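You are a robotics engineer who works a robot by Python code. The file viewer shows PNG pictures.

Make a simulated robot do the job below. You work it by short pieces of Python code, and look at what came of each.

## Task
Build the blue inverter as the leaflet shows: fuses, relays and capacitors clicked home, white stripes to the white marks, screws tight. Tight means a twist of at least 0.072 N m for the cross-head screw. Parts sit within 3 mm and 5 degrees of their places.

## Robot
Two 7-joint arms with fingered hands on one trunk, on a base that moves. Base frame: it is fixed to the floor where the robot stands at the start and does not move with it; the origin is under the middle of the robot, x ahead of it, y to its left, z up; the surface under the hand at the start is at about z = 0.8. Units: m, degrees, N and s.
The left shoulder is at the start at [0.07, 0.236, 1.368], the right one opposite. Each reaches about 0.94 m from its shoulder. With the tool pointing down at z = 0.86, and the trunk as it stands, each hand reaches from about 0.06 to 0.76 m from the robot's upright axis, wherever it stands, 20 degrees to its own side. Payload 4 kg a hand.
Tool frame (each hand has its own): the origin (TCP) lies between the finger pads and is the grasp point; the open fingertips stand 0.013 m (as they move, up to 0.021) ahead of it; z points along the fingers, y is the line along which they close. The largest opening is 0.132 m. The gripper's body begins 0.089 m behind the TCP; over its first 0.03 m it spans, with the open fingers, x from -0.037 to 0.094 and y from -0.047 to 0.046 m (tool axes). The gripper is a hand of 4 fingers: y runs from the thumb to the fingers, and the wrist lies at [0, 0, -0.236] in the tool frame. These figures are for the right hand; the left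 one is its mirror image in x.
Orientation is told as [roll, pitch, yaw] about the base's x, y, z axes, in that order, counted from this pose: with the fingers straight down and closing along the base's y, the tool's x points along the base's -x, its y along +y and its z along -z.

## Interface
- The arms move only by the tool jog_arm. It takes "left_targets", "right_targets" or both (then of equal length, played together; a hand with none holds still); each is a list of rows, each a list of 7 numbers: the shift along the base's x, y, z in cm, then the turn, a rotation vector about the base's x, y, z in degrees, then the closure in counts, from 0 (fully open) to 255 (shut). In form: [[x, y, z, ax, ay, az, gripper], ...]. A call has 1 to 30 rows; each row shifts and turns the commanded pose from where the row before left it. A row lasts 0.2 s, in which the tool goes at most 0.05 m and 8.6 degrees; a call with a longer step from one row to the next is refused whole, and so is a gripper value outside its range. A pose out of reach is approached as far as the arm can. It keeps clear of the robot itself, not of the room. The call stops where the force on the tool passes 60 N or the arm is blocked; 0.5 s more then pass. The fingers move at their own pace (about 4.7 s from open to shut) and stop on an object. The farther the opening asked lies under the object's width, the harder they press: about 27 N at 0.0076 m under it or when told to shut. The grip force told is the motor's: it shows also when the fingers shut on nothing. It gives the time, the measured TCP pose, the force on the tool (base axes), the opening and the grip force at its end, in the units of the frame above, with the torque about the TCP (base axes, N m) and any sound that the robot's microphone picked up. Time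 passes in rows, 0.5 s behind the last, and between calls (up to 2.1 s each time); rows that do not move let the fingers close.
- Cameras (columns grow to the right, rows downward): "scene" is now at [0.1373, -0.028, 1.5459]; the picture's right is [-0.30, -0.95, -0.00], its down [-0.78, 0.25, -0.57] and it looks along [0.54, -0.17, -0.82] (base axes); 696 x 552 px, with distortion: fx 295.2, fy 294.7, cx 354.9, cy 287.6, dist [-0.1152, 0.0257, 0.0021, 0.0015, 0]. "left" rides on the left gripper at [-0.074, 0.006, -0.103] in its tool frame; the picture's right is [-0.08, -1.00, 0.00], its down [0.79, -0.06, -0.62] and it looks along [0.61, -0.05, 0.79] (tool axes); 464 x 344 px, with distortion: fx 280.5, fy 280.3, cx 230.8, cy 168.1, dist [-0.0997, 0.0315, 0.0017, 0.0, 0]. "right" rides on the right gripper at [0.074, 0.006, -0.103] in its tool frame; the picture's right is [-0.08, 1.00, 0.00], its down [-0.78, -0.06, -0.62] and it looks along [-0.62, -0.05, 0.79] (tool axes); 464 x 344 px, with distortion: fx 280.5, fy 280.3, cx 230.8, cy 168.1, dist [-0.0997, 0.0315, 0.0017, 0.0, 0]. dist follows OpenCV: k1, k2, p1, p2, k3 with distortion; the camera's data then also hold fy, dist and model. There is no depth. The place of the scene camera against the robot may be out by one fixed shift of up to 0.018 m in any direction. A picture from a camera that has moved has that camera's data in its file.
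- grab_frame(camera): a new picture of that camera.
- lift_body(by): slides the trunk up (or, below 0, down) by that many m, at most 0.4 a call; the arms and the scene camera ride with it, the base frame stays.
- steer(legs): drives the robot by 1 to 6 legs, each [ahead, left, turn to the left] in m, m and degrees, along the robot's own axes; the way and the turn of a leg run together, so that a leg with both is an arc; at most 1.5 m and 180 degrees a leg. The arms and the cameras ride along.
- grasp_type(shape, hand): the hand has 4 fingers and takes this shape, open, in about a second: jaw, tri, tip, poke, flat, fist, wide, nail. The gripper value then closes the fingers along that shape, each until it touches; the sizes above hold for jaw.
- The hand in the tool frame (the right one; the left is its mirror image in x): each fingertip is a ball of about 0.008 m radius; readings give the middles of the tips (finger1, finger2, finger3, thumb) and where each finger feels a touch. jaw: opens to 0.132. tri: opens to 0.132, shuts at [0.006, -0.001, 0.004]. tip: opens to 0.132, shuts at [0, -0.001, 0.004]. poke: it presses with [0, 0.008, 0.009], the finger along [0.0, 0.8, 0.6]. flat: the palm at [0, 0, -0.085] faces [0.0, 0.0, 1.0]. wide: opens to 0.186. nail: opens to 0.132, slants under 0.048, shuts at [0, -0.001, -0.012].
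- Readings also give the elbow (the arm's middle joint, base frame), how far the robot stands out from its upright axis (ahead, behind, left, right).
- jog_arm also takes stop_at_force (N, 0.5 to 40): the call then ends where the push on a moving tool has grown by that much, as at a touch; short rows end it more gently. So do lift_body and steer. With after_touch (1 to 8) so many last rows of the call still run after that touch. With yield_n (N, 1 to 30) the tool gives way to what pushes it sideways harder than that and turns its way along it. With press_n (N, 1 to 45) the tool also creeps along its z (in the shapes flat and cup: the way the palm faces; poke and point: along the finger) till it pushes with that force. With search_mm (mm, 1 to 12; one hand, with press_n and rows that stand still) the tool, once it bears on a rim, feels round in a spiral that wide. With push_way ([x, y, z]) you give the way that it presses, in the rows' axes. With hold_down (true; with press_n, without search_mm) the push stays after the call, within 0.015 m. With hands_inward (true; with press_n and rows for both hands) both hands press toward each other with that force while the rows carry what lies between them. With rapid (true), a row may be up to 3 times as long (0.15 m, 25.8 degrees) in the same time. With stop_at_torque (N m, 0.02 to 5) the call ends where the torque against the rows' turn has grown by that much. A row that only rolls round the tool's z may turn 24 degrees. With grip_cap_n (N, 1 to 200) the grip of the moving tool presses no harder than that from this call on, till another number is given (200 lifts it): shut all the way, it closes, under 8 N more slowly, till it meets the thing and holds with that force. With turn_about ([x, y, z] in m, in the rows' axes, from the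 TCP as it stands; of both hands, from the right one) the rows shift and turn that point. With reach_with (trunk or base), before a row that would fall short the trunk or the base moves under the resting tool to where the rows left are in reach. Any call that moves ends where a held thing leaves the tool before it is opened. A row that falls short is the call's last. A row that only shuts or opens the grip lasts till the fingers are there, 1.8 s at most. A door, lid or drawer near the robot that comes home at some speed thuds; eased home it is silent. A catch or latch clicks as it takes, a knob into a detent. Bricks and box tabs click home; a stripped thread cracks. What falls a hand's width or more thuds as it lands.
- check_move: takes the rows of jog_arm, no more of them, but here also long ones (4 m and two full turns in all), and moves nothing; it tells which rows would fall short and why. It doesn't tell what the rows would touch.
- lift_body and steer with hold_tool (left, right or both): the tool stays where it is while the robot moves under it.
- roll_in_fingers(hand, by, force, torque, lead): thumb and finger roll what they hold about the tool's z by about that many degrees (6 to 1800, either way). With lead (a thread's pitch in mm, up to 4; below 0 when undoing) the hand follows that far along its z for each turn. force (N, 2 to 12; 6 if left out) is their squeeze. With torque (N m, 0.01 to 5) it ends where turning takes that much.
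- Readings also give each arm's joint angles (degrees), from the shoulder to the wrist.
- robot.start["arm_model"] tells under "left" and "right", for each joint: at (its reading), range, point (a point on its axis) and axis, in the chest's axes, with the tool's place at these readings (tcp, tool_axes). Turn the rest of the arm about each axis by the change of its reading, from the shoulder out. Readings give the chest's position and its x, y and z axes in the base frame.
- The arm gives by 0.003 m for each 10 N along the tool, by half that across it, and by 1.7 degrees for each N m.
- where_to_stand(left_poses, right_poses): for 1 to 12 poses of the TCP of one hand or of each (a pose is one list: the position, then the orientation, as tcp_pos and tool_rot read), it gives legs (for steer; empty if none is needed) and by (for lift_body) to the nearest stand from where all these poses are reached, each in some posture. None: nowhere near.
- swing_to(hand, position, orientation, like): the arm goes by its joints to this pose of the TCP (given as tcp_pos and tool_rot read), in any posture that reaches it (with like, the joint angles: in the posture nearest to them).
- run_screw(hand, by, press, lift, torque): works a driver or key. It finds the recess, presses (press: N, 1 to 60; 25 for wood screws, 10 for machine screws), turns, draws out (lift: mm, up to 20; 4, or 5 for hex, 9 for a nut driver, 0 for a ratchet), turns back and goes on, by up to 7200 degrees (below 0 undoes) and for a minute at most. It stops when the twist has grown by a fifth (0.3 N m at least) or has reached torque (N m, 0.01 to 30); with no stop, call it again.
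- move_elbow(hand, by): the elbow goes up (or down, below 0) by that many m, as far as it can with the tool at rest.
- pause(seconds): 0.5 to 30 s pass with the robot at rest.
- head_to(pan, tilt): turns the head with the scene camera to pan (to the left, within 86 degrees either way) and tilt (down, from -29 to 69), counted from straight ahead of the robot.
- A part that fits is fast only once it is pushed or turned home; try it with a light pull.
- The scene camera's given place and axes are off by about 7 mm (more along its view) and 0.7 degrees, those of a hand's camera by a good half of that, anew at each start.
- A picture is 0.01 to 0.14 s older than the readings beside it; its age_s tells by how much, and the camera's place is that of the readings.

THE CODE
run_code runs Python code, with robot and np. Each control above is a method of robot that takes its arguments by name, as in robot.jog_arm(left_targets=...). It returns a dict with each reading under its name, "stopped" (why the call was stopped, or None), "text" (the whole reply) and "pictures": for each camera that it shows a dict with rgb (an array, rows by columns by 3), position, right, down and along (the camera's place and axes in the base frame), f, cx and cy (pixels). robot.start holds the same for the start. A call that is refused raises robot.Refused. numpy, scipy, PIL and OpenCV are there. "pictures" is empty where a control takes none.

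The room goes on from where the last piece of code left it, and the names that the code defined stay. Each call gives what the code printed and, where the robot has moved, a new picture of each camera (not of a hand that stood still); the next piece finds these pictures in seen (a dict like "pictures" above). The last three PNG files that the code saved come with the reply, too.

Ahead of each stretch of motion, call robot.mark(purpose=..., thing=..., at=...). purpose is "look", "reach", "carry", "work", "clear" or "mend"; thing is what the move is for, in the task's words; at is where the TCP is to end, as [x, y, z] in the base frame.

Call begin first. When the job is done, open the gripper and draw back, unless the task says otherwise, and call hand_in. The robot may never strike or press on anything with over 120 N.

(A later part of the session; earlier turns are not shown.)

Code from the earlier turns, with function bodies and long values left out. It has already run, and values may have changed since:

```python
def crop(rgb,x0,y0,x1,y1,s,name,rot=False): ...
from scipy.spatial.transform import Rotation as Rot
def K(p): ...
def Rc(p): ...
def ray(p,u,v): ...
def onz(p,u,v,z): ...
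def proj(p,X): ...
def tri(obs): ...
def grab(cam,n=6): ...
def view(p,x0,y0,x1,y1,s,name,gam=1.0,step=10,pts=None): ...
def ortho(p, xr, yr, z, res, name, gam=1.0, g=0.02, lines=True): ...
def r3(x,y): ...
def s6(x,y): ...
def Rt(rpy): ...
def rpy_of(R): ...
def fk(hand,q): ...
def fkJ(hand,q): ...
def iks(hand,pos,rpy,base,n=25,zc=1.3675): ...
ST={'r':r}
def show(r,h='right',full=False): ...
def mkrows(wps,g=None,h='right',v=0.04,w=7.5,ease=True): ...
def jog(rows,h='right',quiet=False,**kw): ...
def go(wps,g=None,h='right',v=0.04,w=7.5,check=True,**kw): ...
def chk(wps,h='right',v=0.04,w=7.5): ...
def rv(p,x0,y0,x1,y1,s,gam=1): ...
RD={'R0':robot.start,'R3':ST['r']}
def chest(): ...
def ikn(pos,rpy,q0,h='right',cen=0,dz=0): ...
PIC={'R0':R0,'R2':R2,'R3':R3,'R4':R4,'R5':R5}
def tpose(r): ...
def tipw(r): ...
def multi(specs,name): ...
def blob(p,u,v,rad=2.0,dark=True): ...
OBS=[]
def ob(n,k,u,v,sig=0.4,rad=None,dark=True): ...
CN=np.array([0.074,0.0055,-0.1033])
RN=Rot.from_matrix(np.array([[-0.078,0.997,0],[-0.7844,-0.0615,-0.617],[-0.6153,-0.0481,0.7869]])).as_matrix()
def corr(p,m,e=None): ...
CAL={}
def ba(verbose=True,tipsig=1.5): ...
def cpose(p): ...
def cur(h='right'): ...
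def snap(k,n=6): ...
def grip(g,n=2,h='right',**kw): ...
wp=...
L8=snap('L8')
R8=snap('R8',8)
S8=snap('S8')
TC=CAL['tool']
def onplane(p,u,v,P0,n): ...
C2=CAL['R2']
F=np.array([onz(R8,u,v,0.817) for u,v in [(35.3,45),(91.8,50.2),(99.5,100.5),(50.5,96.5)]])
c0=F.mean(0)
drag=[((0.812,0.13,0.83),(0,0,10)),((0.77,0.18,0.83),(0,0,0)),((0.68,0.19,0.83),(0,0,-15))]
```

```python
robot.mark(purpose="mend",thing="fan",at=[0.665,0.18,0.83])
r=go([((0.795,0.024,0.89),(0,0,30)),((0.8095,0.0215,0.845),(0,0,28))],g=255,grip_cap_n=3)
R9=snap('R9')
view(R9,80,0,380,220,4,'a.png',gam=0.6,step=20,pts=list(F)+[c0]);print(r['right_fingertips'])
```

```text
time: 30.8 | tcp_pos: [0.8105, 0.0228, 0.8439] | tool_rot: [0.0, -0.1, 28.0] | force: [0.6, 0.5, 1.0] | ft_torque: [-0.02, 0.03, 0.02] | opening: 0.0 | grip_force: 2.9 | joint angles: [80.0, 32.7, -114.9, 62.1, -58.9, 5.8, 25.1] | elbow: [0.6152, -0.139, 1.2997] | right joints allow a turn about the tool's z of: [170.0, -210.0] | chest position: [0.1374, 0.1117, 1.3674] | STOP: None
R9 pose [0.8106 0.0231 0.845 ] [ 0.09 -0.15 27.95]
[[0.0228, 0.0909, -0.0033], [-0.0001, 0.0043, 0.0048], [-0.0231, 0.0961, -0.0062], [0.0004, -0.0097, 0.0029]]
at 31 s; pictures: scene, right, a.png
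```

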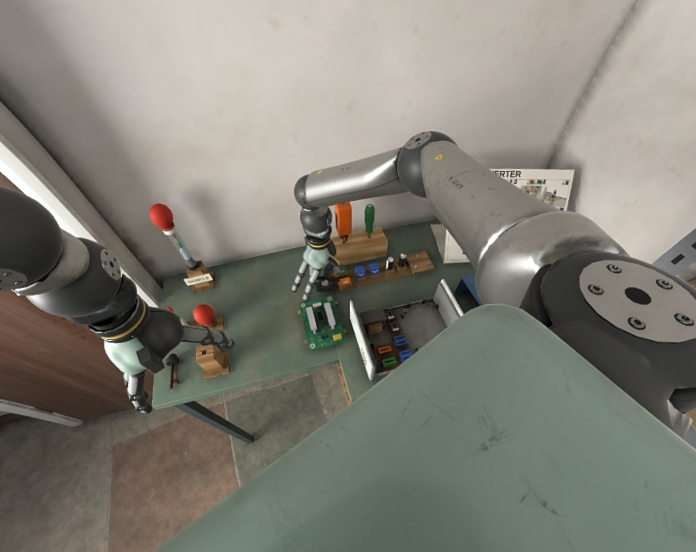

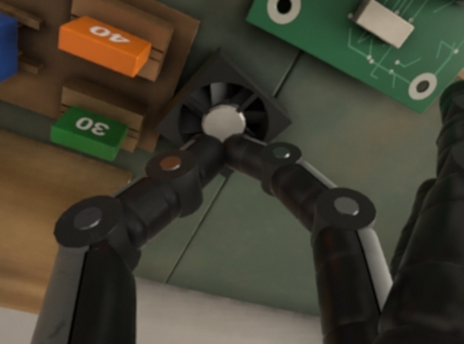

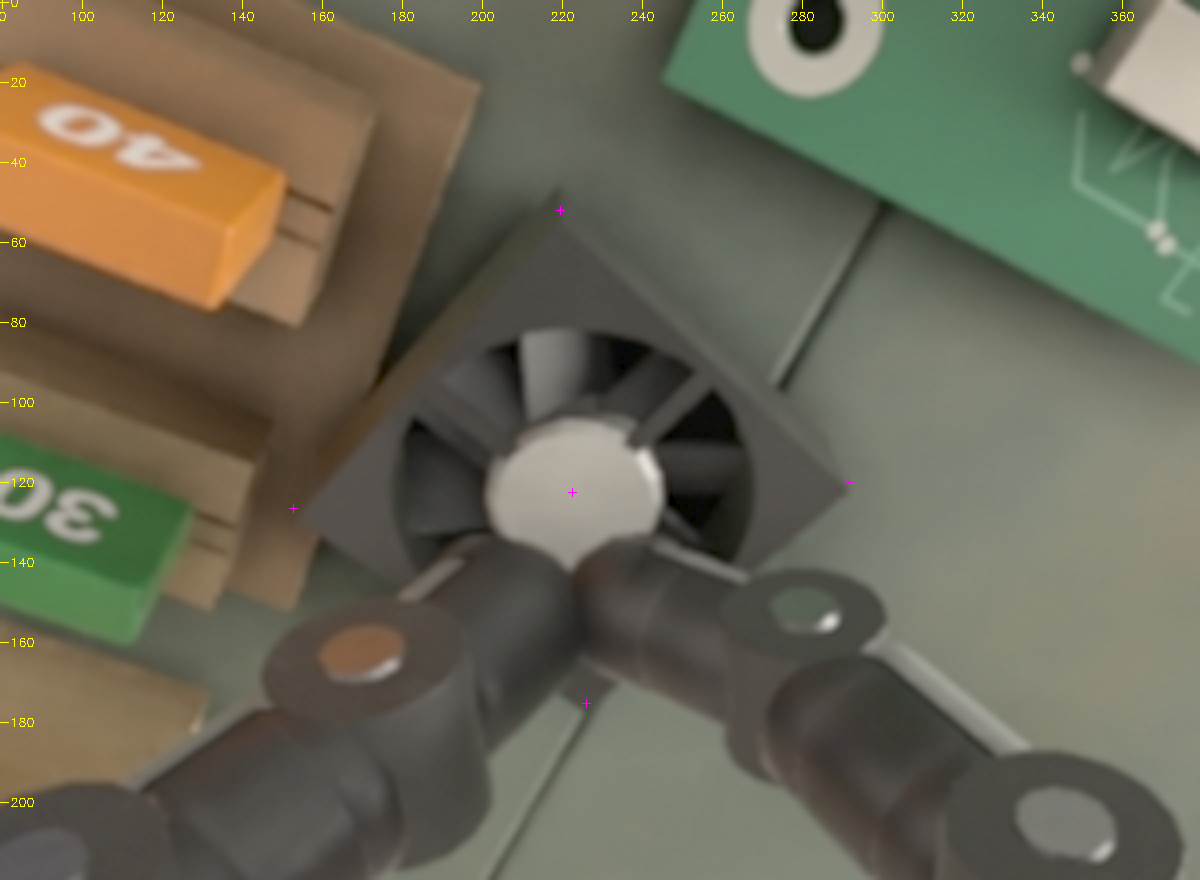

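```python
p,R=cur()
r=go([((0.809,0.022,0.826),None)],v=0.004,stop_at_force=2.0)
p,R=cur();print(p)
z=p[2]
rows=mkrows([((0.812,0.075,z),(0,0,20))],v=0.012,w=3)
r=jog(rows,press_n=3)
R10=snap('R10',2)
```

```text
time: 32.5 | tcp_pos: [0.8088, 0.0227, 0.8313] | tool_rot: [-0.1, 0.0, 28.0] | force: [0.6, 0.1, 0.5] | ft_torque: [-0.03, 0.02, -0.02] | opening: 0.0017 | grip_force: 3.4 | joint angles: [78.4, 31.8, -115.1, 60.0, -57.8, 5.9, 24.3] | elbow: [0.6158, -0.1328, 1.2901] | right joints allow a turn about the tool's z of: [170.0, -210.0] | chest position: [0.1373, 0.1117, 1.3674] | stopped in row 6 (right hand): the force on the tool changed by as much as was asked; the commanded pose now lies on the row's line, as far along as the tool got | STOP: stopped in row 6 (right hand): the force on the tool changed by as much as was asked; the commanded pose now lies on the row's line, as far along as the tool got
[0.8082 0.0219 0.8315]
time: 34.2 | tcp_pos: [0.8132, 0.0749, 0.8292] | tool_rot: [-0.1, 0.2, 20.1] | force: [0.5, 0.1, 2.9] | ft_torque: [-0.07, -0.01, 0.01] | opening: 0.0 | grip_force: 3.3 | touch: [-, -, -, [-0.0014, -0.0078, 0.0102]] | joint angles: [76.5, 23.4, -112.3, 50.9, -60.7, 6.8, 31.9] | elbow: [0.6153, -0.0816, 1.2787] | right joints allow a turn about the tool's z of: [360.0, -220.0] | chest position: [0.1369, 0.112, 1.3674] | STOP: None
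R10 pose [0.8135 0.0759 0.829 ] [-0.17  0.29 20.09]
at 34 s; pictures: scene, right
```

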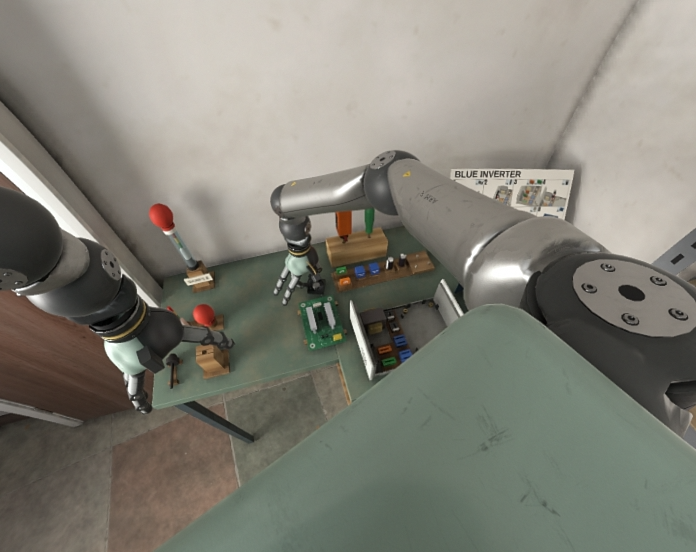

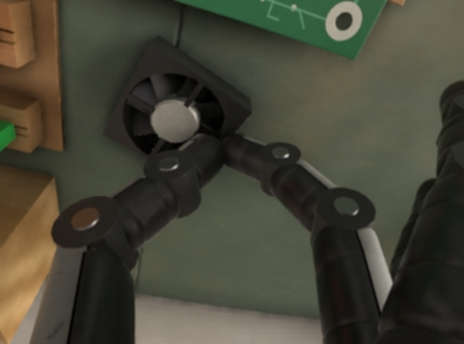

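```python
hub=onz(R10,175,120.5,0.8185);print(hub,[onz(R10,u,v,0.818) for u,v in [(103,135),(251,109),(152,41)]])
r=go([((0.812,0.068,0.836),None),((hub[0],hub[1]+0.004,0.836),None),((hub[0],hub[1]+0.002,0.831),None)],v=0.015)
r=jog([[0,0,0,0,0,0,255]]*4,press_n=3.5)
p,R=cur();z=p[2]
rows=mkrows([((0.808,0.13,z),(0,0,5)),((0.765,0.178,z),(0,0,-3))],v=0.012,w=3)
r=jog(rows,press_n=3.5)
R11=snap('R11',2)
```

```text
[0.8074 0.0506 0.8185] [array([0.8238, 0.0193, 0.818 ]), array([0.7936, 0.0809, 0.818 ]), array([0.7768, 0.0368, 0.818 ])]
time: 35.5 | tcp_pos: [0.8073, 0.0532, 0.8279] | tool_rot: [0.0, 0.2, 20.2] | force: [-0.4, 0.7, 0.0] | ft_torque: [0.0, -0.01, -0.01] | opening: 0.0 | grip_force: 3.3 | joint angles: [76.8, 28.0, -111.6, 56.5, -60.3, 4.8, 31.9] | elbow: [0.6153, -0.1072, 1.2863] | right joints allow a turn about the tool's z of: [160.0, -220.0] | chest position: [0.1374, 0.1121, 1.3674] | STOP: None
time: 36.8 | tcp_pos: [0.8074, 0.0529, 0.8293] | tool_rot: [-0.1, 0.2, 20.1] | force: [-0.2, -0.7, 2.9] | mean force: [0.2, -0.4, 2.95] | ft_torque: [-0.04, -0.04, -0.01] | opening: 0.0 | grip_force: 3.3 | joint angles: [76.6, 27.8, -111.7, 56.1, -60.2, 4.9, 31.8] | elbow: [0.6166, -0.1075, 1.2822] | right joints allow a turn about the tool's z of: [160.0, -220.0] | chest position: [0.1369, 0.1118, 1.3674] | STOP: None
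time: 39.8 | tcp_pos: [0.7635, 0.1794, 0.8286] | tool_rot: [-0.4, -0.3, -2.9] | force: [0.2, 0.0, 2.6] | ft_torque: [-0.03, 0.01, -0.01] | opening: 0.0 | grip_force: 3.2 | joint angles: [72.6, 14.1, -102.1, 50.3, -66.8, -3.3, 60.4] | elbow: [0.6009, -0.027, 1.2594] | right joints allow a turn about the tool's z of: [300.0, -260.0] | chest position: [0.1354, 0.113, 1.3681] | STOP: None
R11 pose [0.7645 0.1783 0.8289] [-0.4  -0.15 -2.94]
at 40 s; pictures: scene, right
```

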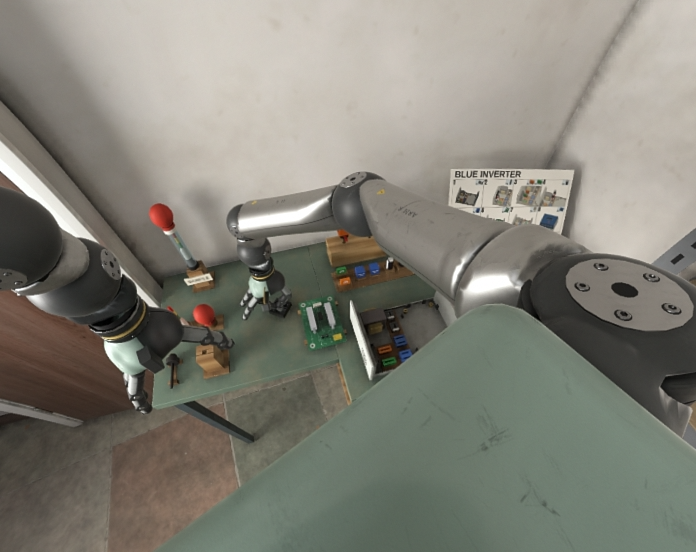

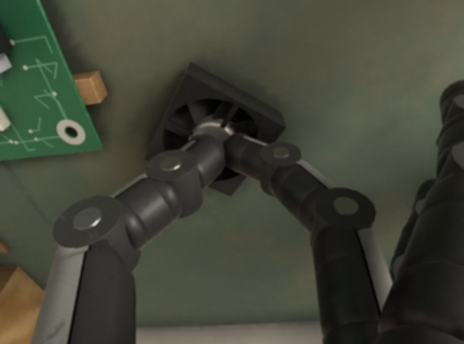

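```python
def seq(c,az,beta=25,lean=55):
    u=np.array([np.cos(np.radians(az)),np.sin(np.radians(az)),0]);c=np.array([*c,0.]);
    return [(c+[0,0,0.829],(0,0,az-49)),(c+0.01*u+[0,0,0.85],(0,beta*.5,az-20)),(c+0.018*u+[0,0,0.815],(0,beta,az)),(c-0.03*u+[0,0,0.848],(0,-lean,az)),(c-0.03*u+[0,0,0.848],(0,-8,az))]
for c,az in [((0.655,0.175),33),((0.645,0.17),33),((0.655,0.175),45),((0.64,0.175),50)]:
    print(c,az);chk(seq(c,az),v=0.05,w=8)
q=ST['r']['right_joint angles']
for dz in (0,-0.05,-0.1):
    print(dz,[ikn(*w,q,cen=4,dz=dz) for w in seq((0.665,0.18),35)[2:4]])
```

```text
(0.655, 0.175) 33
18 every row is in reach
right fingertips at the last pose, as now bent (base frame): [[0.56, 0.223, 0.847], [0.627, 0.162, 0.841], [0.595, 0.251, 0.856], [0.634, 0.15, 0.843]]
(0.645, 0.17) 33
18 every row is in reach
right fingertips at the last pose, as now bent (base frame): [[0.55, 0.217, 0.847], [0.617, 0.157, 0.841], [0.585, 0.246, 0.856], [0.624, 0.145, 0.843]]
(0.655, 0.175) 45
18 every row is in reach
right fingertips at the last pose, as now bent (base frame): [[0.552, 0.202, 0.847], [0.63, 0.157, 0.841], [0.581, 0.237, 0.856], [0.64, 0.147, 0.843]]
(0.64, 0.175) 50
18 every row is in reach
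right fingertips at the last pose, as now bent (base frame): [[0.535, 0.193, 0.847], [0.617, 0.155, 0.841], [0.56, 0.231, 0.856], [0.627, 0.146, 0.843]]
0 [(array([  75.7,  -13.8, -147. ,   28.7,  -52. ,   63.7,   44.6]), 0.14, array([0.541, 0.118, 1.261])), (array([  45.6,   44.1, -116.2,  107.7,   45.9,  -46.6,  -31.1]), 0.0, array([ 0.525, -0.23 ,  1.171]))]
-0.05 [(array([  79.3,  -12.1, -147. ,   30.8,  -68.4,   56.3,   31.7]), 0.0369, array([0.553, 0.111, 1.23 ])), (array([  50. ,   47.8, -116.3,  116.8,   45.5,  -51.2,  -33.6]), 0.0, array([ 0.534, -0.245,  1.145]))]
-0.1 [(array([  86.5,   -7.5, -140.5,   40.2,  -75.8,   48.7,   29.4]), 0.0, array([0.574, 0.093, 1.223])), (array([  55.2,   51.1, -116.6,  125. ,   43.5,  -56.1,  -34.1]), 0.0, array([ 0.542, -0.257,  1.12 ]))]
at 40 s; pictures: scene
```

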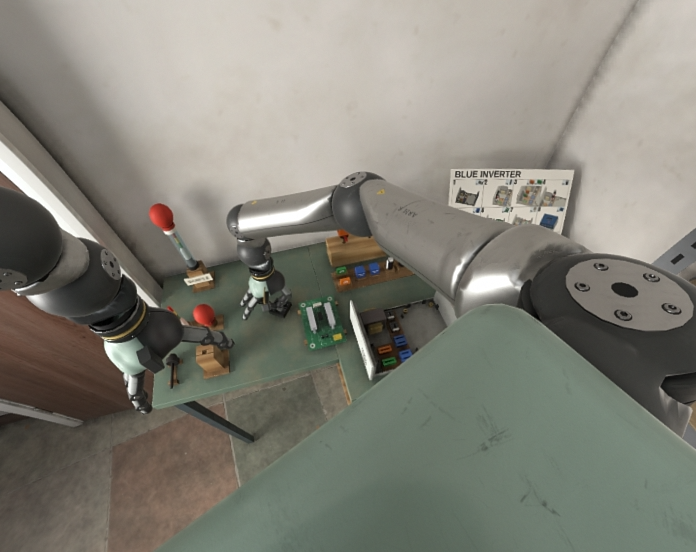

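```python
chk(seq((0.651,0.177),28,23,66),v=0.05,w=8)
p,R=cur();z=p[2]
rows=mkrows([((0.70,0.183,z),(0,0,-13)),((0.651,0.179,z),(0,0,-21))],v=0.012,w=3)
r=jog(rows,press_n=3.5)
R12=snap('R12',2)
r=go([((0.652,0.179,0.845),None)],v=0.02,quiet=True)
r=go([((0.664,0.184,0.85),(0,22,28))],g=125,w=6)
R13=snap('R13')
view(R13,60,0,410,260,4,'a.png',gam=0.55,step=20)
```

```text
19 every row is in reach
right fingertips at the last pose, as now bent (base frame): [[0.56, 0.233, 0.847], [0.622, 0.167, 0.842], [0.598, 0.258, 0.856], [0.628, 0.154, 0.844]]
time: 42.5 | tcp_pos: [0.649, 0.1807, 0.8296] | tool_rot: [0.4, -0.1, -21.2] | force: [0.3, 0.3, 4.3] | ft_torque: [-0.02, -0.01, 0.01] | opening: 0.0 | grip_force: 3.5 | joint angles: [66.2, 23.6, -94.2, 80.6, -72.0, -19.4, 95.9] | elbow: [0.5997, -0.0863, 1.2313] | right joints allow a turn about the tool's z of: [80.0, -290.0] | chest position: [0.135, 0.1128, 1.3682] | STOP: None
R12 pose [0.6504 0.1802 0.829 ] [  0.33  -0.07 -21.08]
time: 46.0 | tcp_pos: [0.6631, 0.1837, 0.8499] | tool_rot: [-0.1, 22.0, 27.6] | force: [0.1, 0.4, -0.7] | ft_torque: [0.01, 0.01, -0.01] | opening: 0.067 | grip_force: 0.0 | joint angles: [78.5, 0.5, -123.6, 43.6, -75.5, 28.8, 36.7] | elbow: [0.5848, 0.0511, 1.2794] | right joints allow a turn about the tool's z of: [140.0, -230.0] | chest position: [0.1356, 0.1135, 1.3677] | STOP: None
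R13 pose [0.6637 0.1835 0.8504] [-0.08 22.04 27.58]
at 46 s; pictures: scene, right, a.png
```

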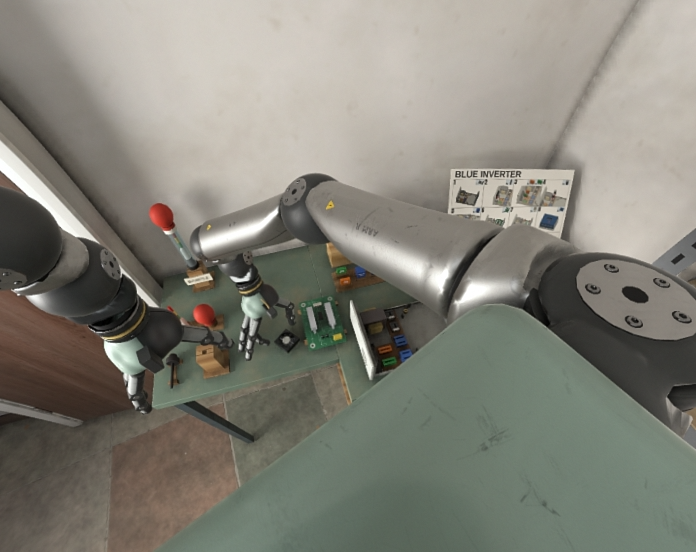

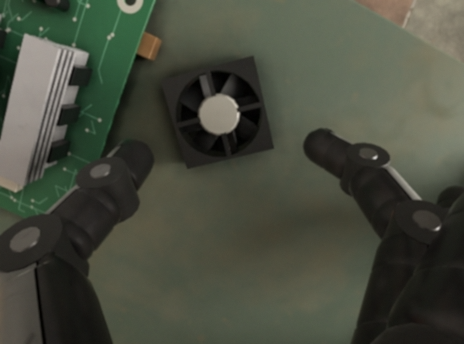

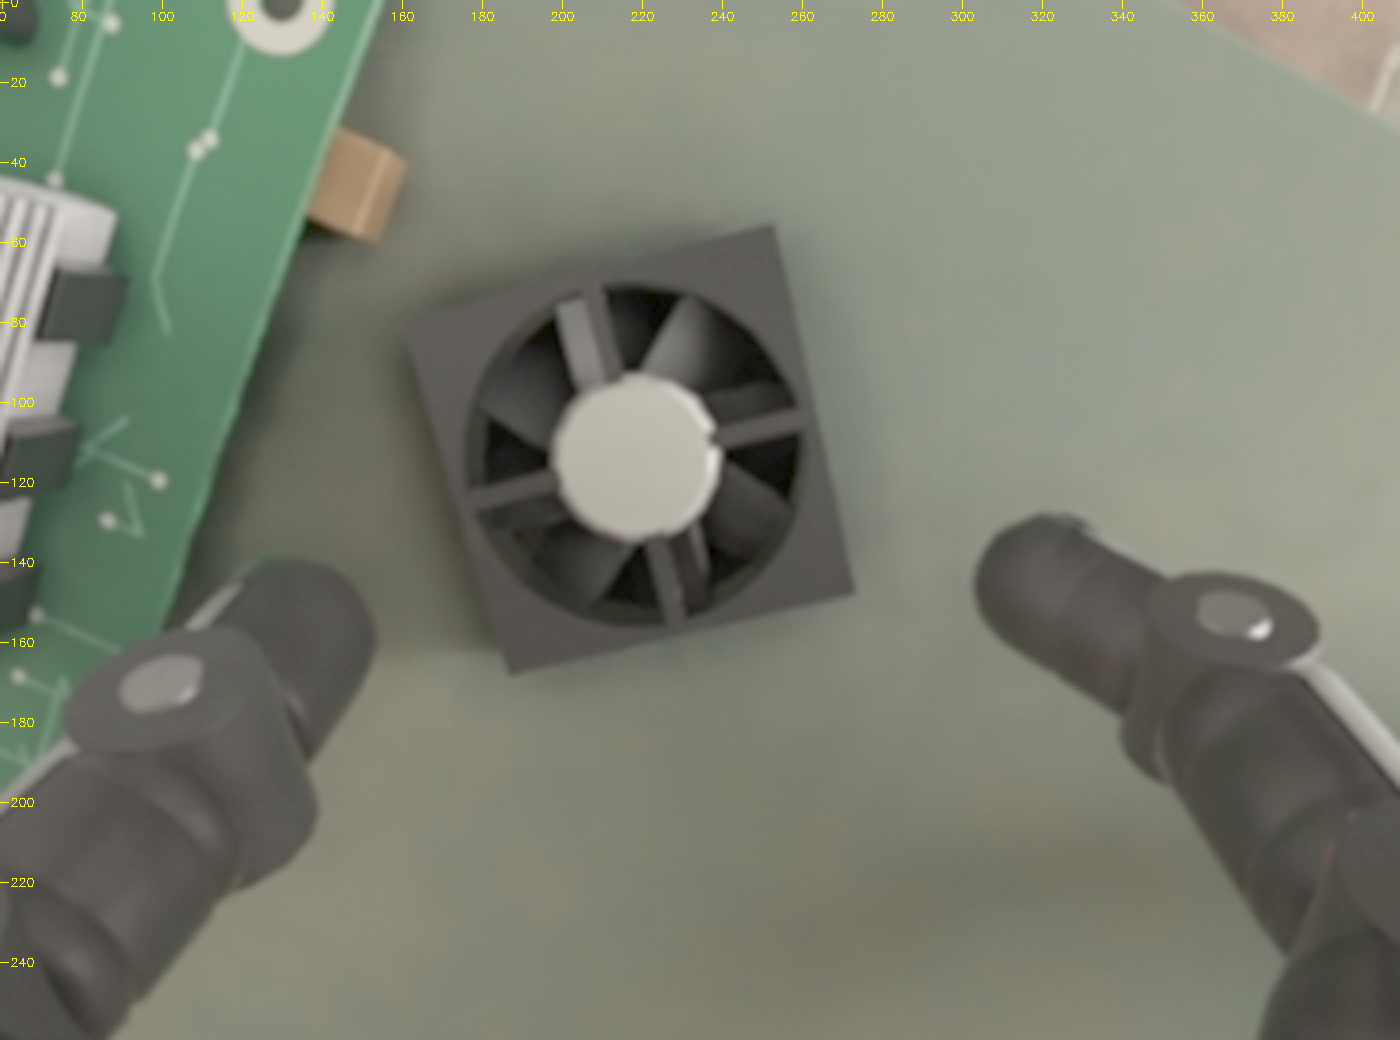

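```python
F=np.array([onz(R13,u,v,0.8175) for u,v in [(159.7,79.3),(253.2,55.3),(273.3,148),(187,168.2)]]);c0=F.mean(0)
print(c0,[np.linalg.norm(F[i]-F[i-1]).round(4) for i in range(4)],[np.degrees(np.arctan2(*(F[i]-F[i-1])[[1,0]])).round(1) for i in range(4)])
az=np.mean([np.degrees(np.arctan2(*(F[i]-F[i-1])[[1,0]]))%90 for i in range(4)]);print(az)
u=np.array([np.cos(np.radians(az)),np.sin(np.radians(az)),0]);w=np.array([-u[1],u[0],0])
PIN=np.array([0,-0.001,0.004])
def tcp_for(pt,rpy,off=PIN): return np.array(pt)-Rt(rpy)@off
gp=c0+0.015*u;gp[2]=0.8115
t=tcp_for(gp,(0,22,az));print(t)
r=go([(t+[0,0,0.018],(0,22,az)),(t+[0,0,0.002],None)],v=0.015,w=6)
R14=snap('R14')
view(R14,100,40,360,220,5,'a.png',gam=0.55,step=20,pts=list(F)+[gp]+list(tipw(r)))
```

```text
[0.6515 0.1716 0.8175] [np.float64(0.0499), np.float64(0.0499), np.float64(0.0494), np.float64(0.0492)] [np.float64(-142.0), np.float64(126.8), np.float64(37.2), np.float64(-52.7)]
37.342553605557015
[0.664  0.1824 0.8152]
time: 47.4 | tcp_pos: [0.664, 0.1819, 0.8152] | tool_rot: [-0.2, 22.1, 37.4] | force: [-0.3, 0.3, -0.6] | ft_torque: [0.0, 0.01, -0.03] | opening: 0.067 | grip_force: 0.0 | joint angles: [74.9, -7.1, -135.6, 34.3, -71.1, 36.1, 28.3] | elbow: [0.5596, 0.0858, 1.2553] | right joints allow a turn about the tool's z of: [160.0, -210.0] | chest position: [0.1361, 0.1129, 1.368] | STOP: None
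R14 pose [0.6659 0.1827 0.8163] [-0.23 22.18 37.44]
at 47 s; pictures: scene, right, a.png
```

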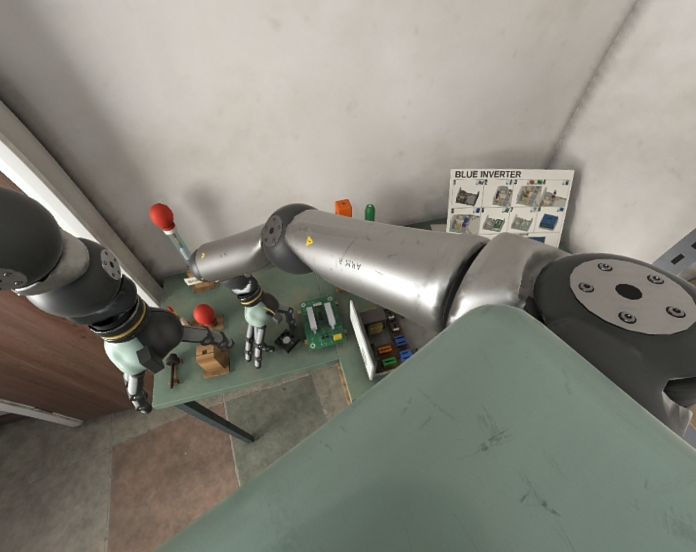

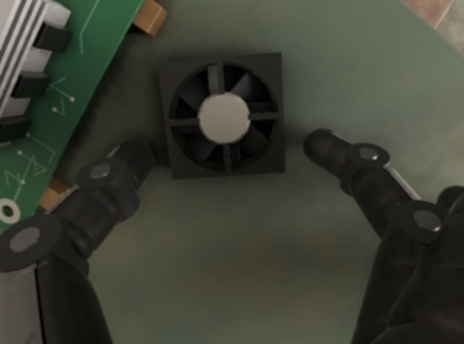

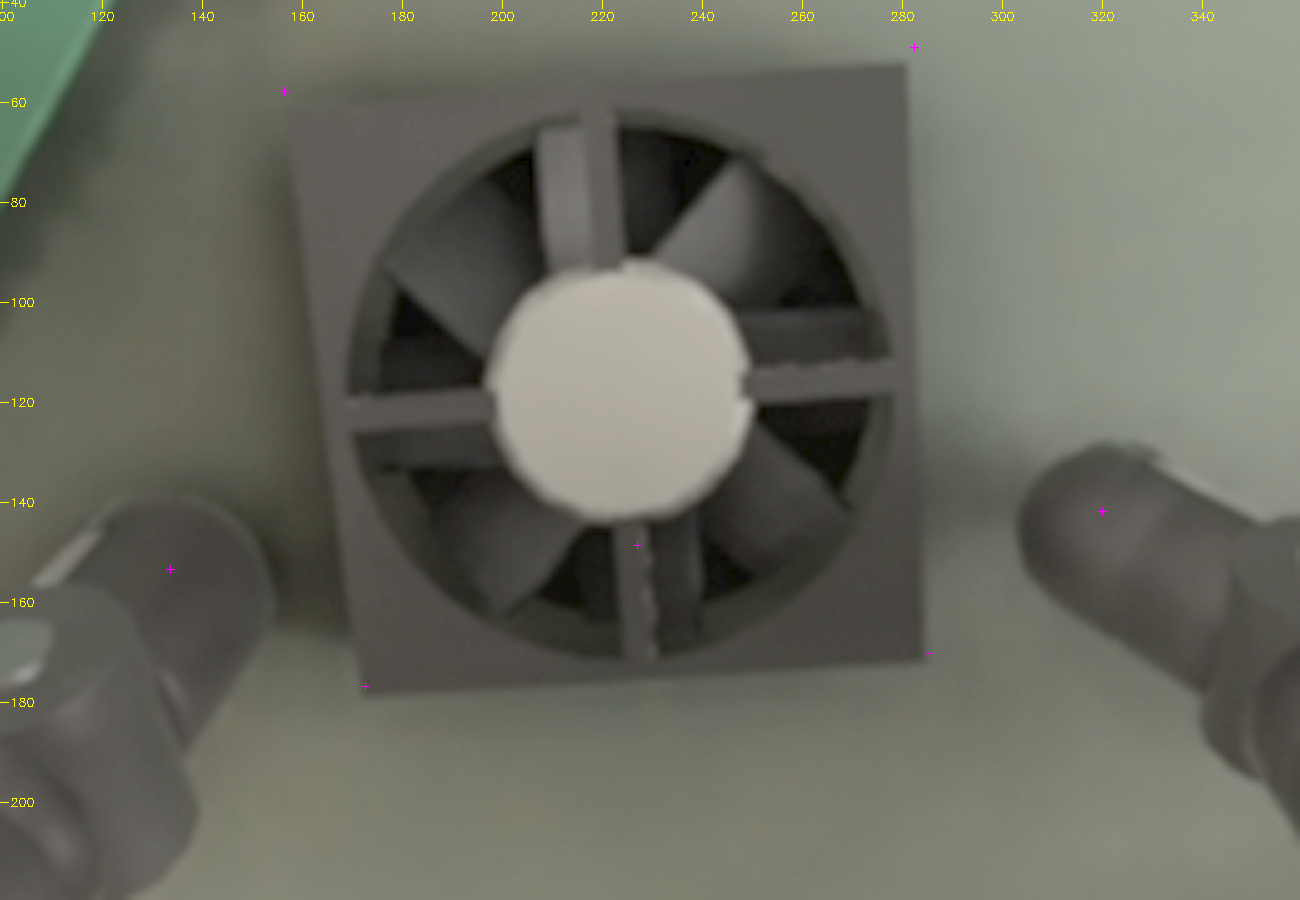

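```python
def cur(h='right'):
    a,Ra=np.array(ST['r'][h+'_tcp_pos']),Rt(ST['r'][h+'_tool_rot'])
    if h=='left': return a,Ra
    b,Rb_=cpose(robot.grab_frame(camera='right')['pictures']['right'])
    return (a+b)/2,Rot.from_matrix([Ra,Rb_]).mean().as_matrix()
def fuse_pose(p,r):
    a,Ra=tpose(r);b,Rb_=cpose(p);t=(a+b)/2;R=Rot.from_matrix([Ra,Rb_]).mean().as_matrix();M=RN@R.T
    q=dict(p);q.update(position=t+R@CN,right=M[0],down=M[1],along=M[2],dd=(b-a)*1000);return q
for k in list(PIC):
    if k[0]=='R' and k in RD and k!='R8': PIC[k]=fuse_pose(PIC[k],RD[k]);print(k,PIC[k]['dd'].round(1))
def snap(k,n=6):
    cam={'R':'right','S':'scene','L':'left'}[k[0]];PIC[k]=grab(cam,n);RD[k]=ST['r']
    if cam=='right': PIC[k]=fuse_pose(PIC[k],RD[k]);p,R=cpose(PIC[k]);print(k,'pose',p,rpy_of(R).round(2),'cam-tcp',PIC[k]['dd'].round(1))
    CAL[k]=corr(PIC[k],CAL['m'][k[0]]);return CAL[k]
r=grip(125,4,press_n=1.5)
r=grip(255,2,grip_cap_n=4);print(r['right_fingertips'])
R15=snap('R15')
view(R15,100,40,360,220,5,'a.png',gam=0.55,step=20)
```

```text
R0 [-0.1 -1.   0.5]
R3 [ 0.8 -1.1  0.2]
R4 [ 0.5 -0.1  0.8]
R5 [ 0.4 -1.2 -0. ]
R6 [0.4 0.1 0.2]
R7 [0.5 0.1 0.2]
R9 [0.1 0.3 1.1]
R10 [ 0.3  1.  -0.2]
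R11 [ 1.  -1.1  0.3]
R12 [ 1.4 -0.5 -0.6]
R13 [ 0.6 -0.2  0.5]
R14 [1.9 0.8 1.1]
time: 48.4 | tcp_pos: [0.6639, 0.1822, 0.8157] | tool_rot: [-0.2, 22.0, 37.4] | force: [0.5, 0.4, 1.3] | mean force: [0.07, 0.22, 0.38] | ft_torque: [0.04, 0.03, 0.03] | opening: 0.0674 | grip_force: 0.1 | touch: [-, [-0.0052, 0.0436, 0.0141], -, -] | joint angles: [74.8, -7.1, -135.6, 34.1, -71.0, 36.1, 28.3] | elbow: [0.5593, 0.0856, 1.2539] | right joints allow a turn about the tool's z of: [160.0, -210.0] | chest position: [0.136, 0.1129, 1.368] | STOP: None
time: 50.3 | tcp_pos: [0.6638, 0.1822, 0.8158] | tool_rot: [-0.2, 22.0, 37.4] | force: [0.0, 1.4, 1.8] | mean force: [-0.11, 0.23, 1.27] | ft_torque: [0.05, 0.02, -0.01] | opening: 0.0466 | grip_force: 3.9 | touch: [-, [-0.001, 0.028, 0.0085], -, [-0.0001, -0.0245, 0.0026]] | joint angles: [74.8, -7.1, -135.6, 34.1, -71.0, 36.1, 28.3] | elbow: [0.5593, 0.0856, 1.2539] | right joints allow a turn about the tool's z of: [160.0, -210.0] | chest position: [0.1359, 0.1129, 1.368] | STOP: None
[[0.0227, 0.0932, -0.0045], [0.0, 0.0327, 0.0049], [-0.0233, 0.0907, -0.0034], [0.0001, -0.0317, 0.003]]
R15 pose [0.6643 0.1819 0.8153] [-0.17 22.12 37.47] cam-tcp [ 0.9 -0.6 -1. ]
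at 50 s; pictures: scene, right, a.png
```

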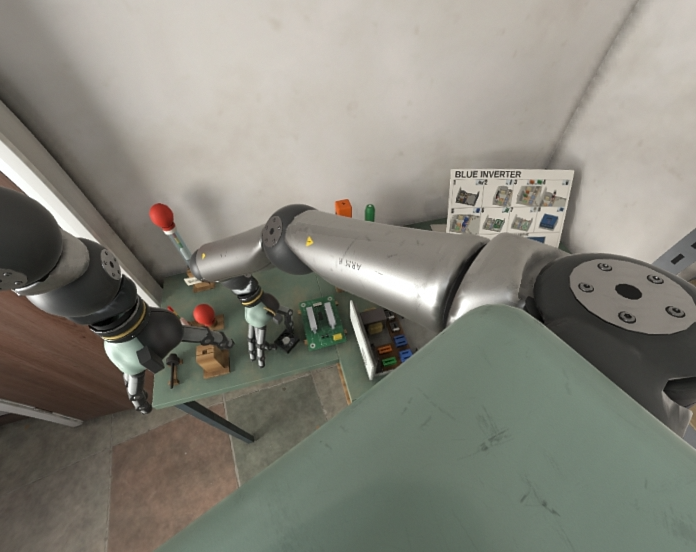

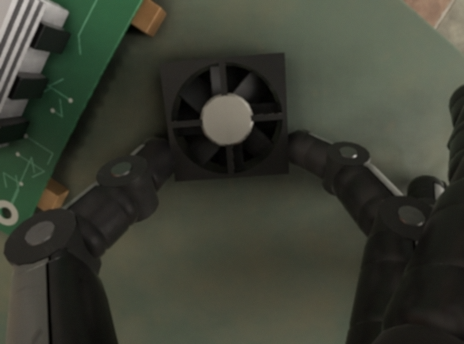

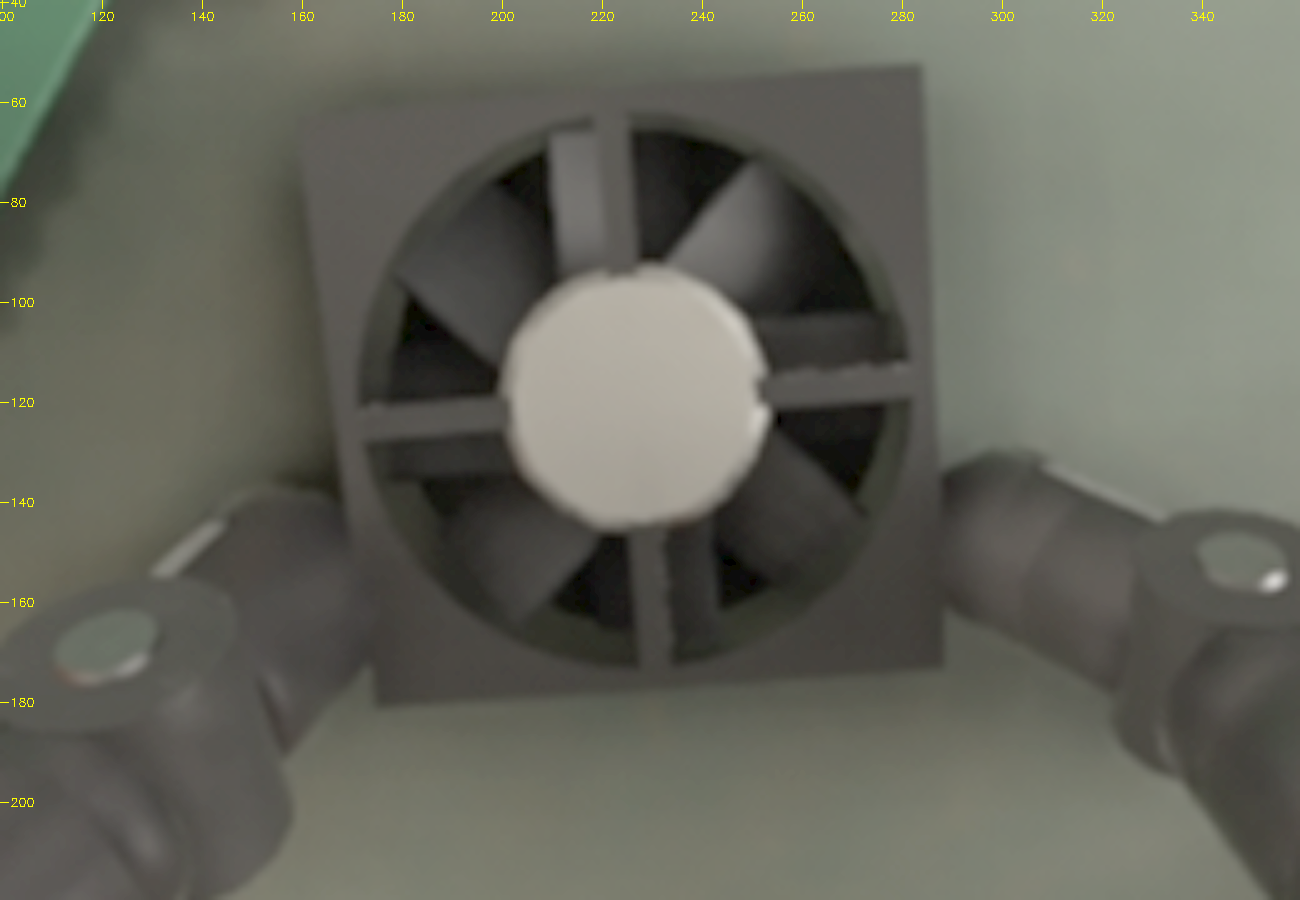

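```python
WT=0.85
def cur(h='right'):
    a,Ra=np.array(ST['r'][h+'_tcp_pos']),Rt(ST['r'][h+'_tool_rot'])
    if h=='left': return a,Ra
    b,Rb_=cpose(robot.grab_frame(camera='right')['pictures']['right'])
    return a*WT+b*(1-WT),Rot.from_matrix([Ra,Rb_]).mean().as_matrix()
def fuse_pose(p,r):
    p=p.get('raw',p)
    a,Ra=tpose(r);b,Rb_=cpose(p);t=a*WT+b*(1-WT);R=Rot.from_matrix([Ra,Rb_]).mean().as_matrix();M=RN@R.T
    q=dict(p);q.update(position=t+R@CN,right=M[0],down=M[1],along=M[2],dd=(b-a)*1000,raw=p);return q
for k in list(PIC):
    if 'dd' in PIC[k] and 'raw' not in PIC[k]: PIC[k]['position']=PIC[k]['position']-0.35*PIC[k]['dd']/1000;PIC[k]['raw']=None
wp=[]
for f in (0.15,0.35,0.6,0.8,1.0):
    th=np.radians(86*f);a_=az+(25-az)*f;uu=np.array([np.cos(np.radians(a_)),np.sin(np.radians(a_)),0])
    e=(c0-0.025*u)*(1-f)+np.array([0.645,0.178,0])*f;e[2]=0.803+0.005*min(1,f*4)
    pt=e+uu*(0.04*np.cos(th)-0.0085*np.sin(th))+np.array([0,0,0.04*np.sin(th)+0.0085*np.cos(th)])
    o=(0,22-86*f,a_);wp.append((tcp_for(pt,o),o))
print(wp[-1])
r=go(wp,w=5)
R16=snap('R16');S16=snap('S16');L16=snap('L16');print(r['right_fingertips'])
view(R16,100,20,360,220,5,'a.png',gam=0.55,step=20)
multi([(S16,260,310,380,420,6,0.6),(L16,232,0,464,200,3,0.7)],'b.png')
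```

```text
(array([0.6362, 0.175 , 0.8502]), (0, -64.0, np.float64(25.0)))
time: 55.5 | tcp_pos: [0.636, 0.1758, 0.8502] | tool_rot: [0.6, -64.1, 24.7] | force: [-0.9, -0.5, -0.3] | ft_torque: [-0.02, -0.03, -0.01] | opening: 0.0466 | grip_force: 4.2 | touch: [-, [-0.0002, 0.0254, 0.0054], -, [0.0002, -0.0237, 0.0027]] | joint angles: [47.1, 27.3, -132.1, 97.2, 82.1, -55.6, -40.7] | elbow: [0.5307, -0.1399, 1.1354] | right joints allow a turn about the tool's z of: [270.0, -130.0] | chest position: [0.1346, 0.1117, 1.3688] | STOP: None
R16 pose [0.6362 0.1757 0.8499] [  0.57 -64.1   24.76] cam-tcp [ 1.1 -0.7 -2. ]
[[0.0228, 0.087, -0.0003], [0.0, 0.0327, 0.0049], [-0.0229, 0.0862, 0.0001], [0.0001, -0.0317, 0.003]]
at 55 s; pictures: scene, right, a.png, b.png
```

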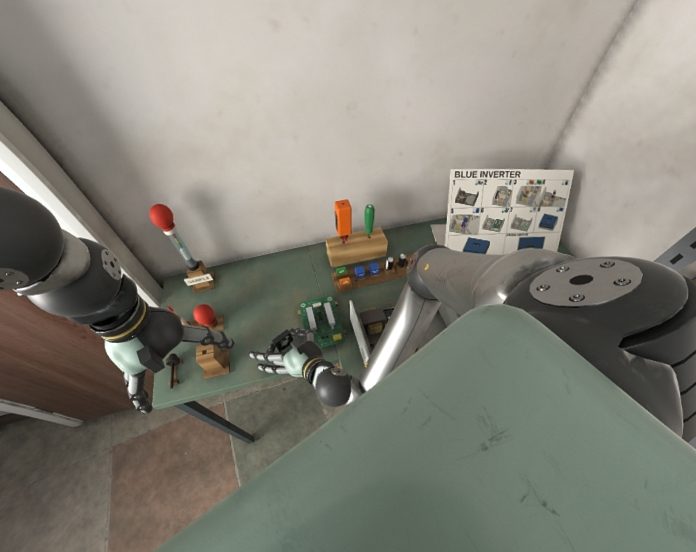

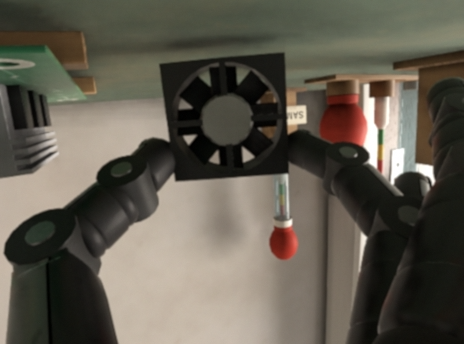

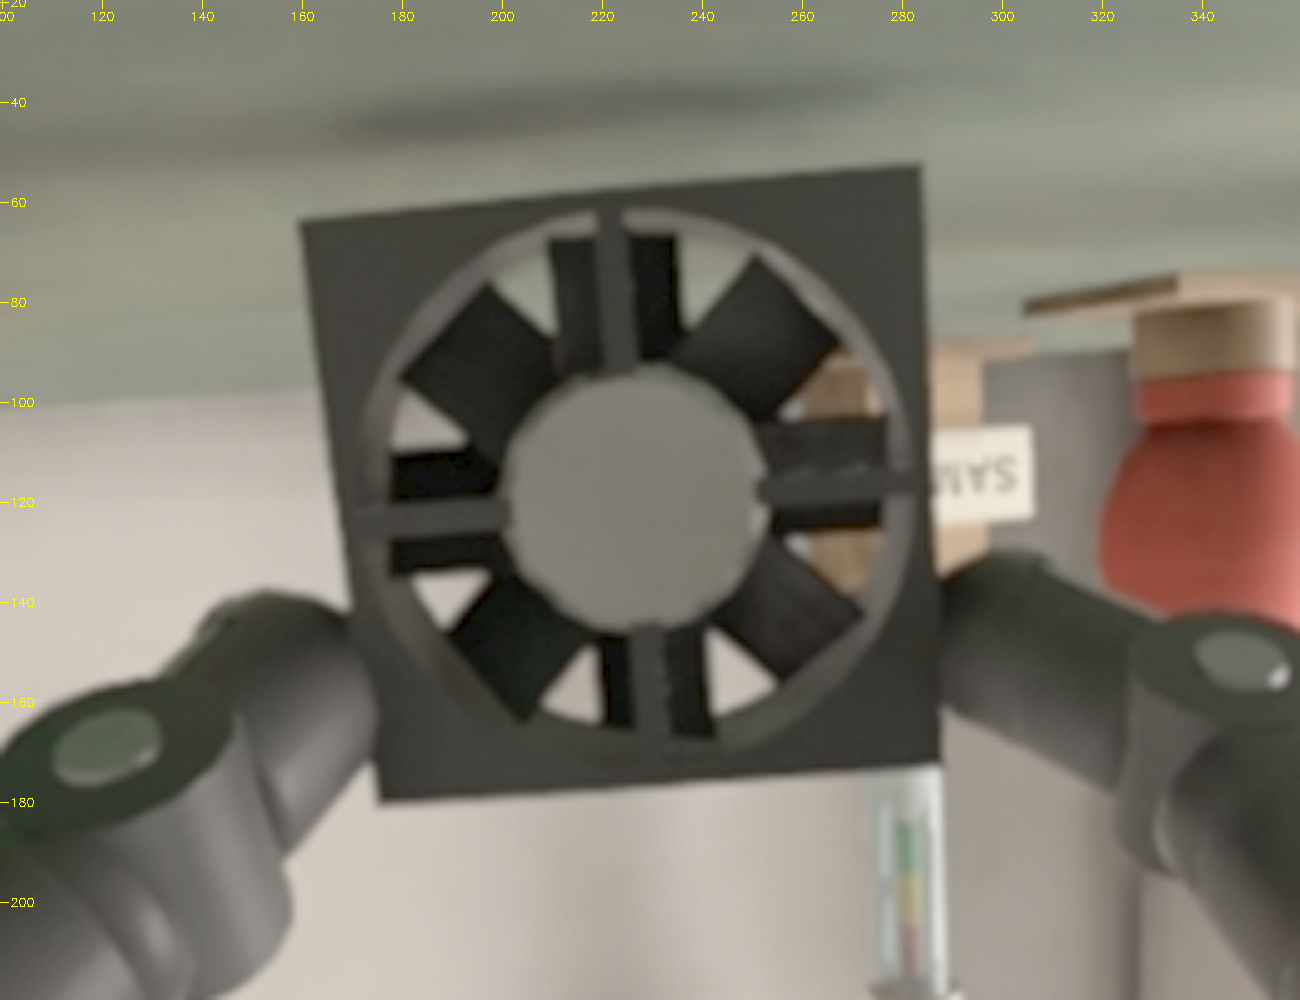

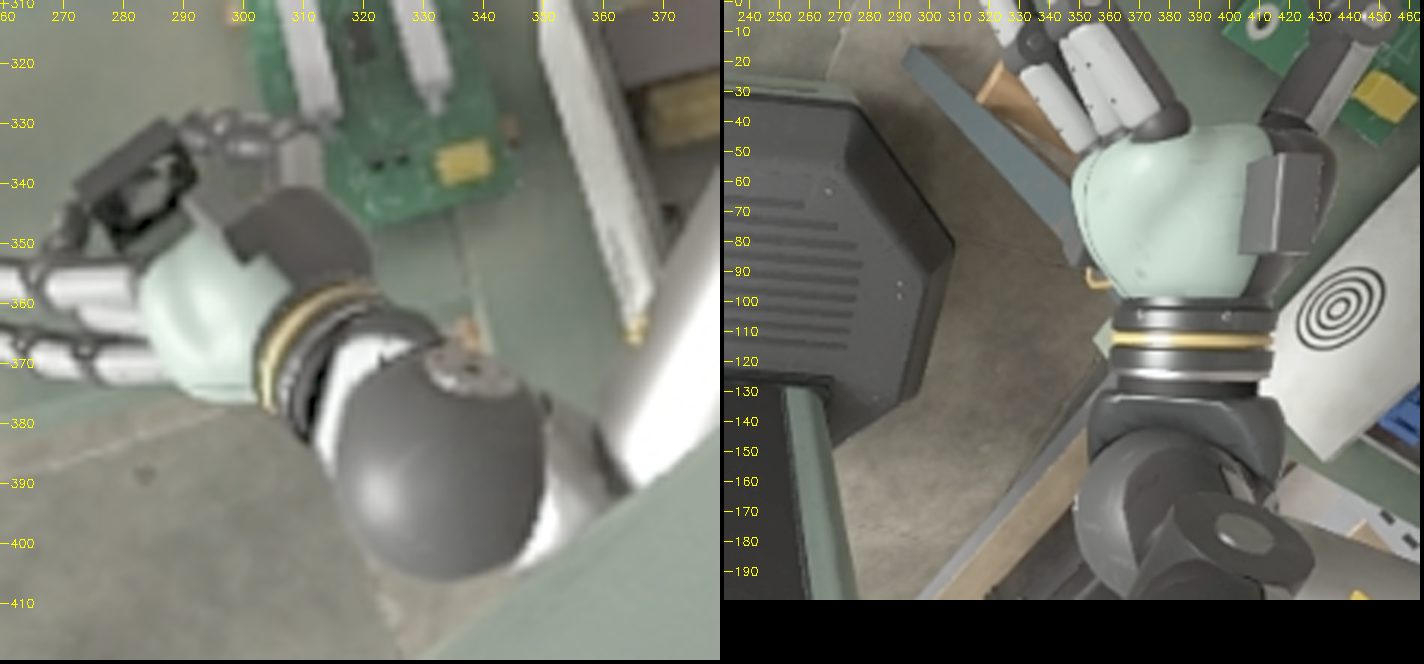

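```python
r=jog([[0,0,-0.2,0,0,0,255]]*4,stop_at_force=2.0)
print(r['right_fingertips'])
R17=snap('R17',3)
view(R17,100,20,360,220,4,'a.png',gam=0.55,step=20)
```

```text
time: 57.8 | tcp_pos: [0.6358, 0.1754, 0.8419] | tool_rot: [0.7, -64.1, 24.6] | force: [-0.5, 0.3, 1.1] | ft_torque: [0.04, 0.03, 0.02] | opening: 0.0466 | grip_force: 3.8 | touch: [-, [0.0, 0.0265, 0.0055], -, [-0.0003, -0.0236, 0.0027]] | joint angles: [41.6, 29.9, -123.9, 96.7, 77.4, -51.0, -42.6] | elbow: [0.515, -0.16, 1.1198] | right joints allow a turn about the tool's z of: [270.0, -130.0] | chest position: [0.134, 0.1113, 1.367] | stopped in row 4 (right hand): the force on the tool changed by as much as was asked; the commanded pose now lies on the row's line, as far along as the tool got | STOP: stopped in row 4 (right hand): the force on the tool changed by as much as was asked; the commanded pose now lies on the row's line, as far along as the tool got
[[0.0228, 0.087, -0.0003], [0.0, 0.0327, 0.0049], [-0.0229, 0.0862, 0.0001], [0.0001, -0.0317, 0.003]]
R17 pose [0.6361 0.1753 0.8419] [  0.62 -64.1   24.66] cam-tcp [ 2.1 -0.5 -0.2]
at 58 s; pictures: scene, right, a.png
```

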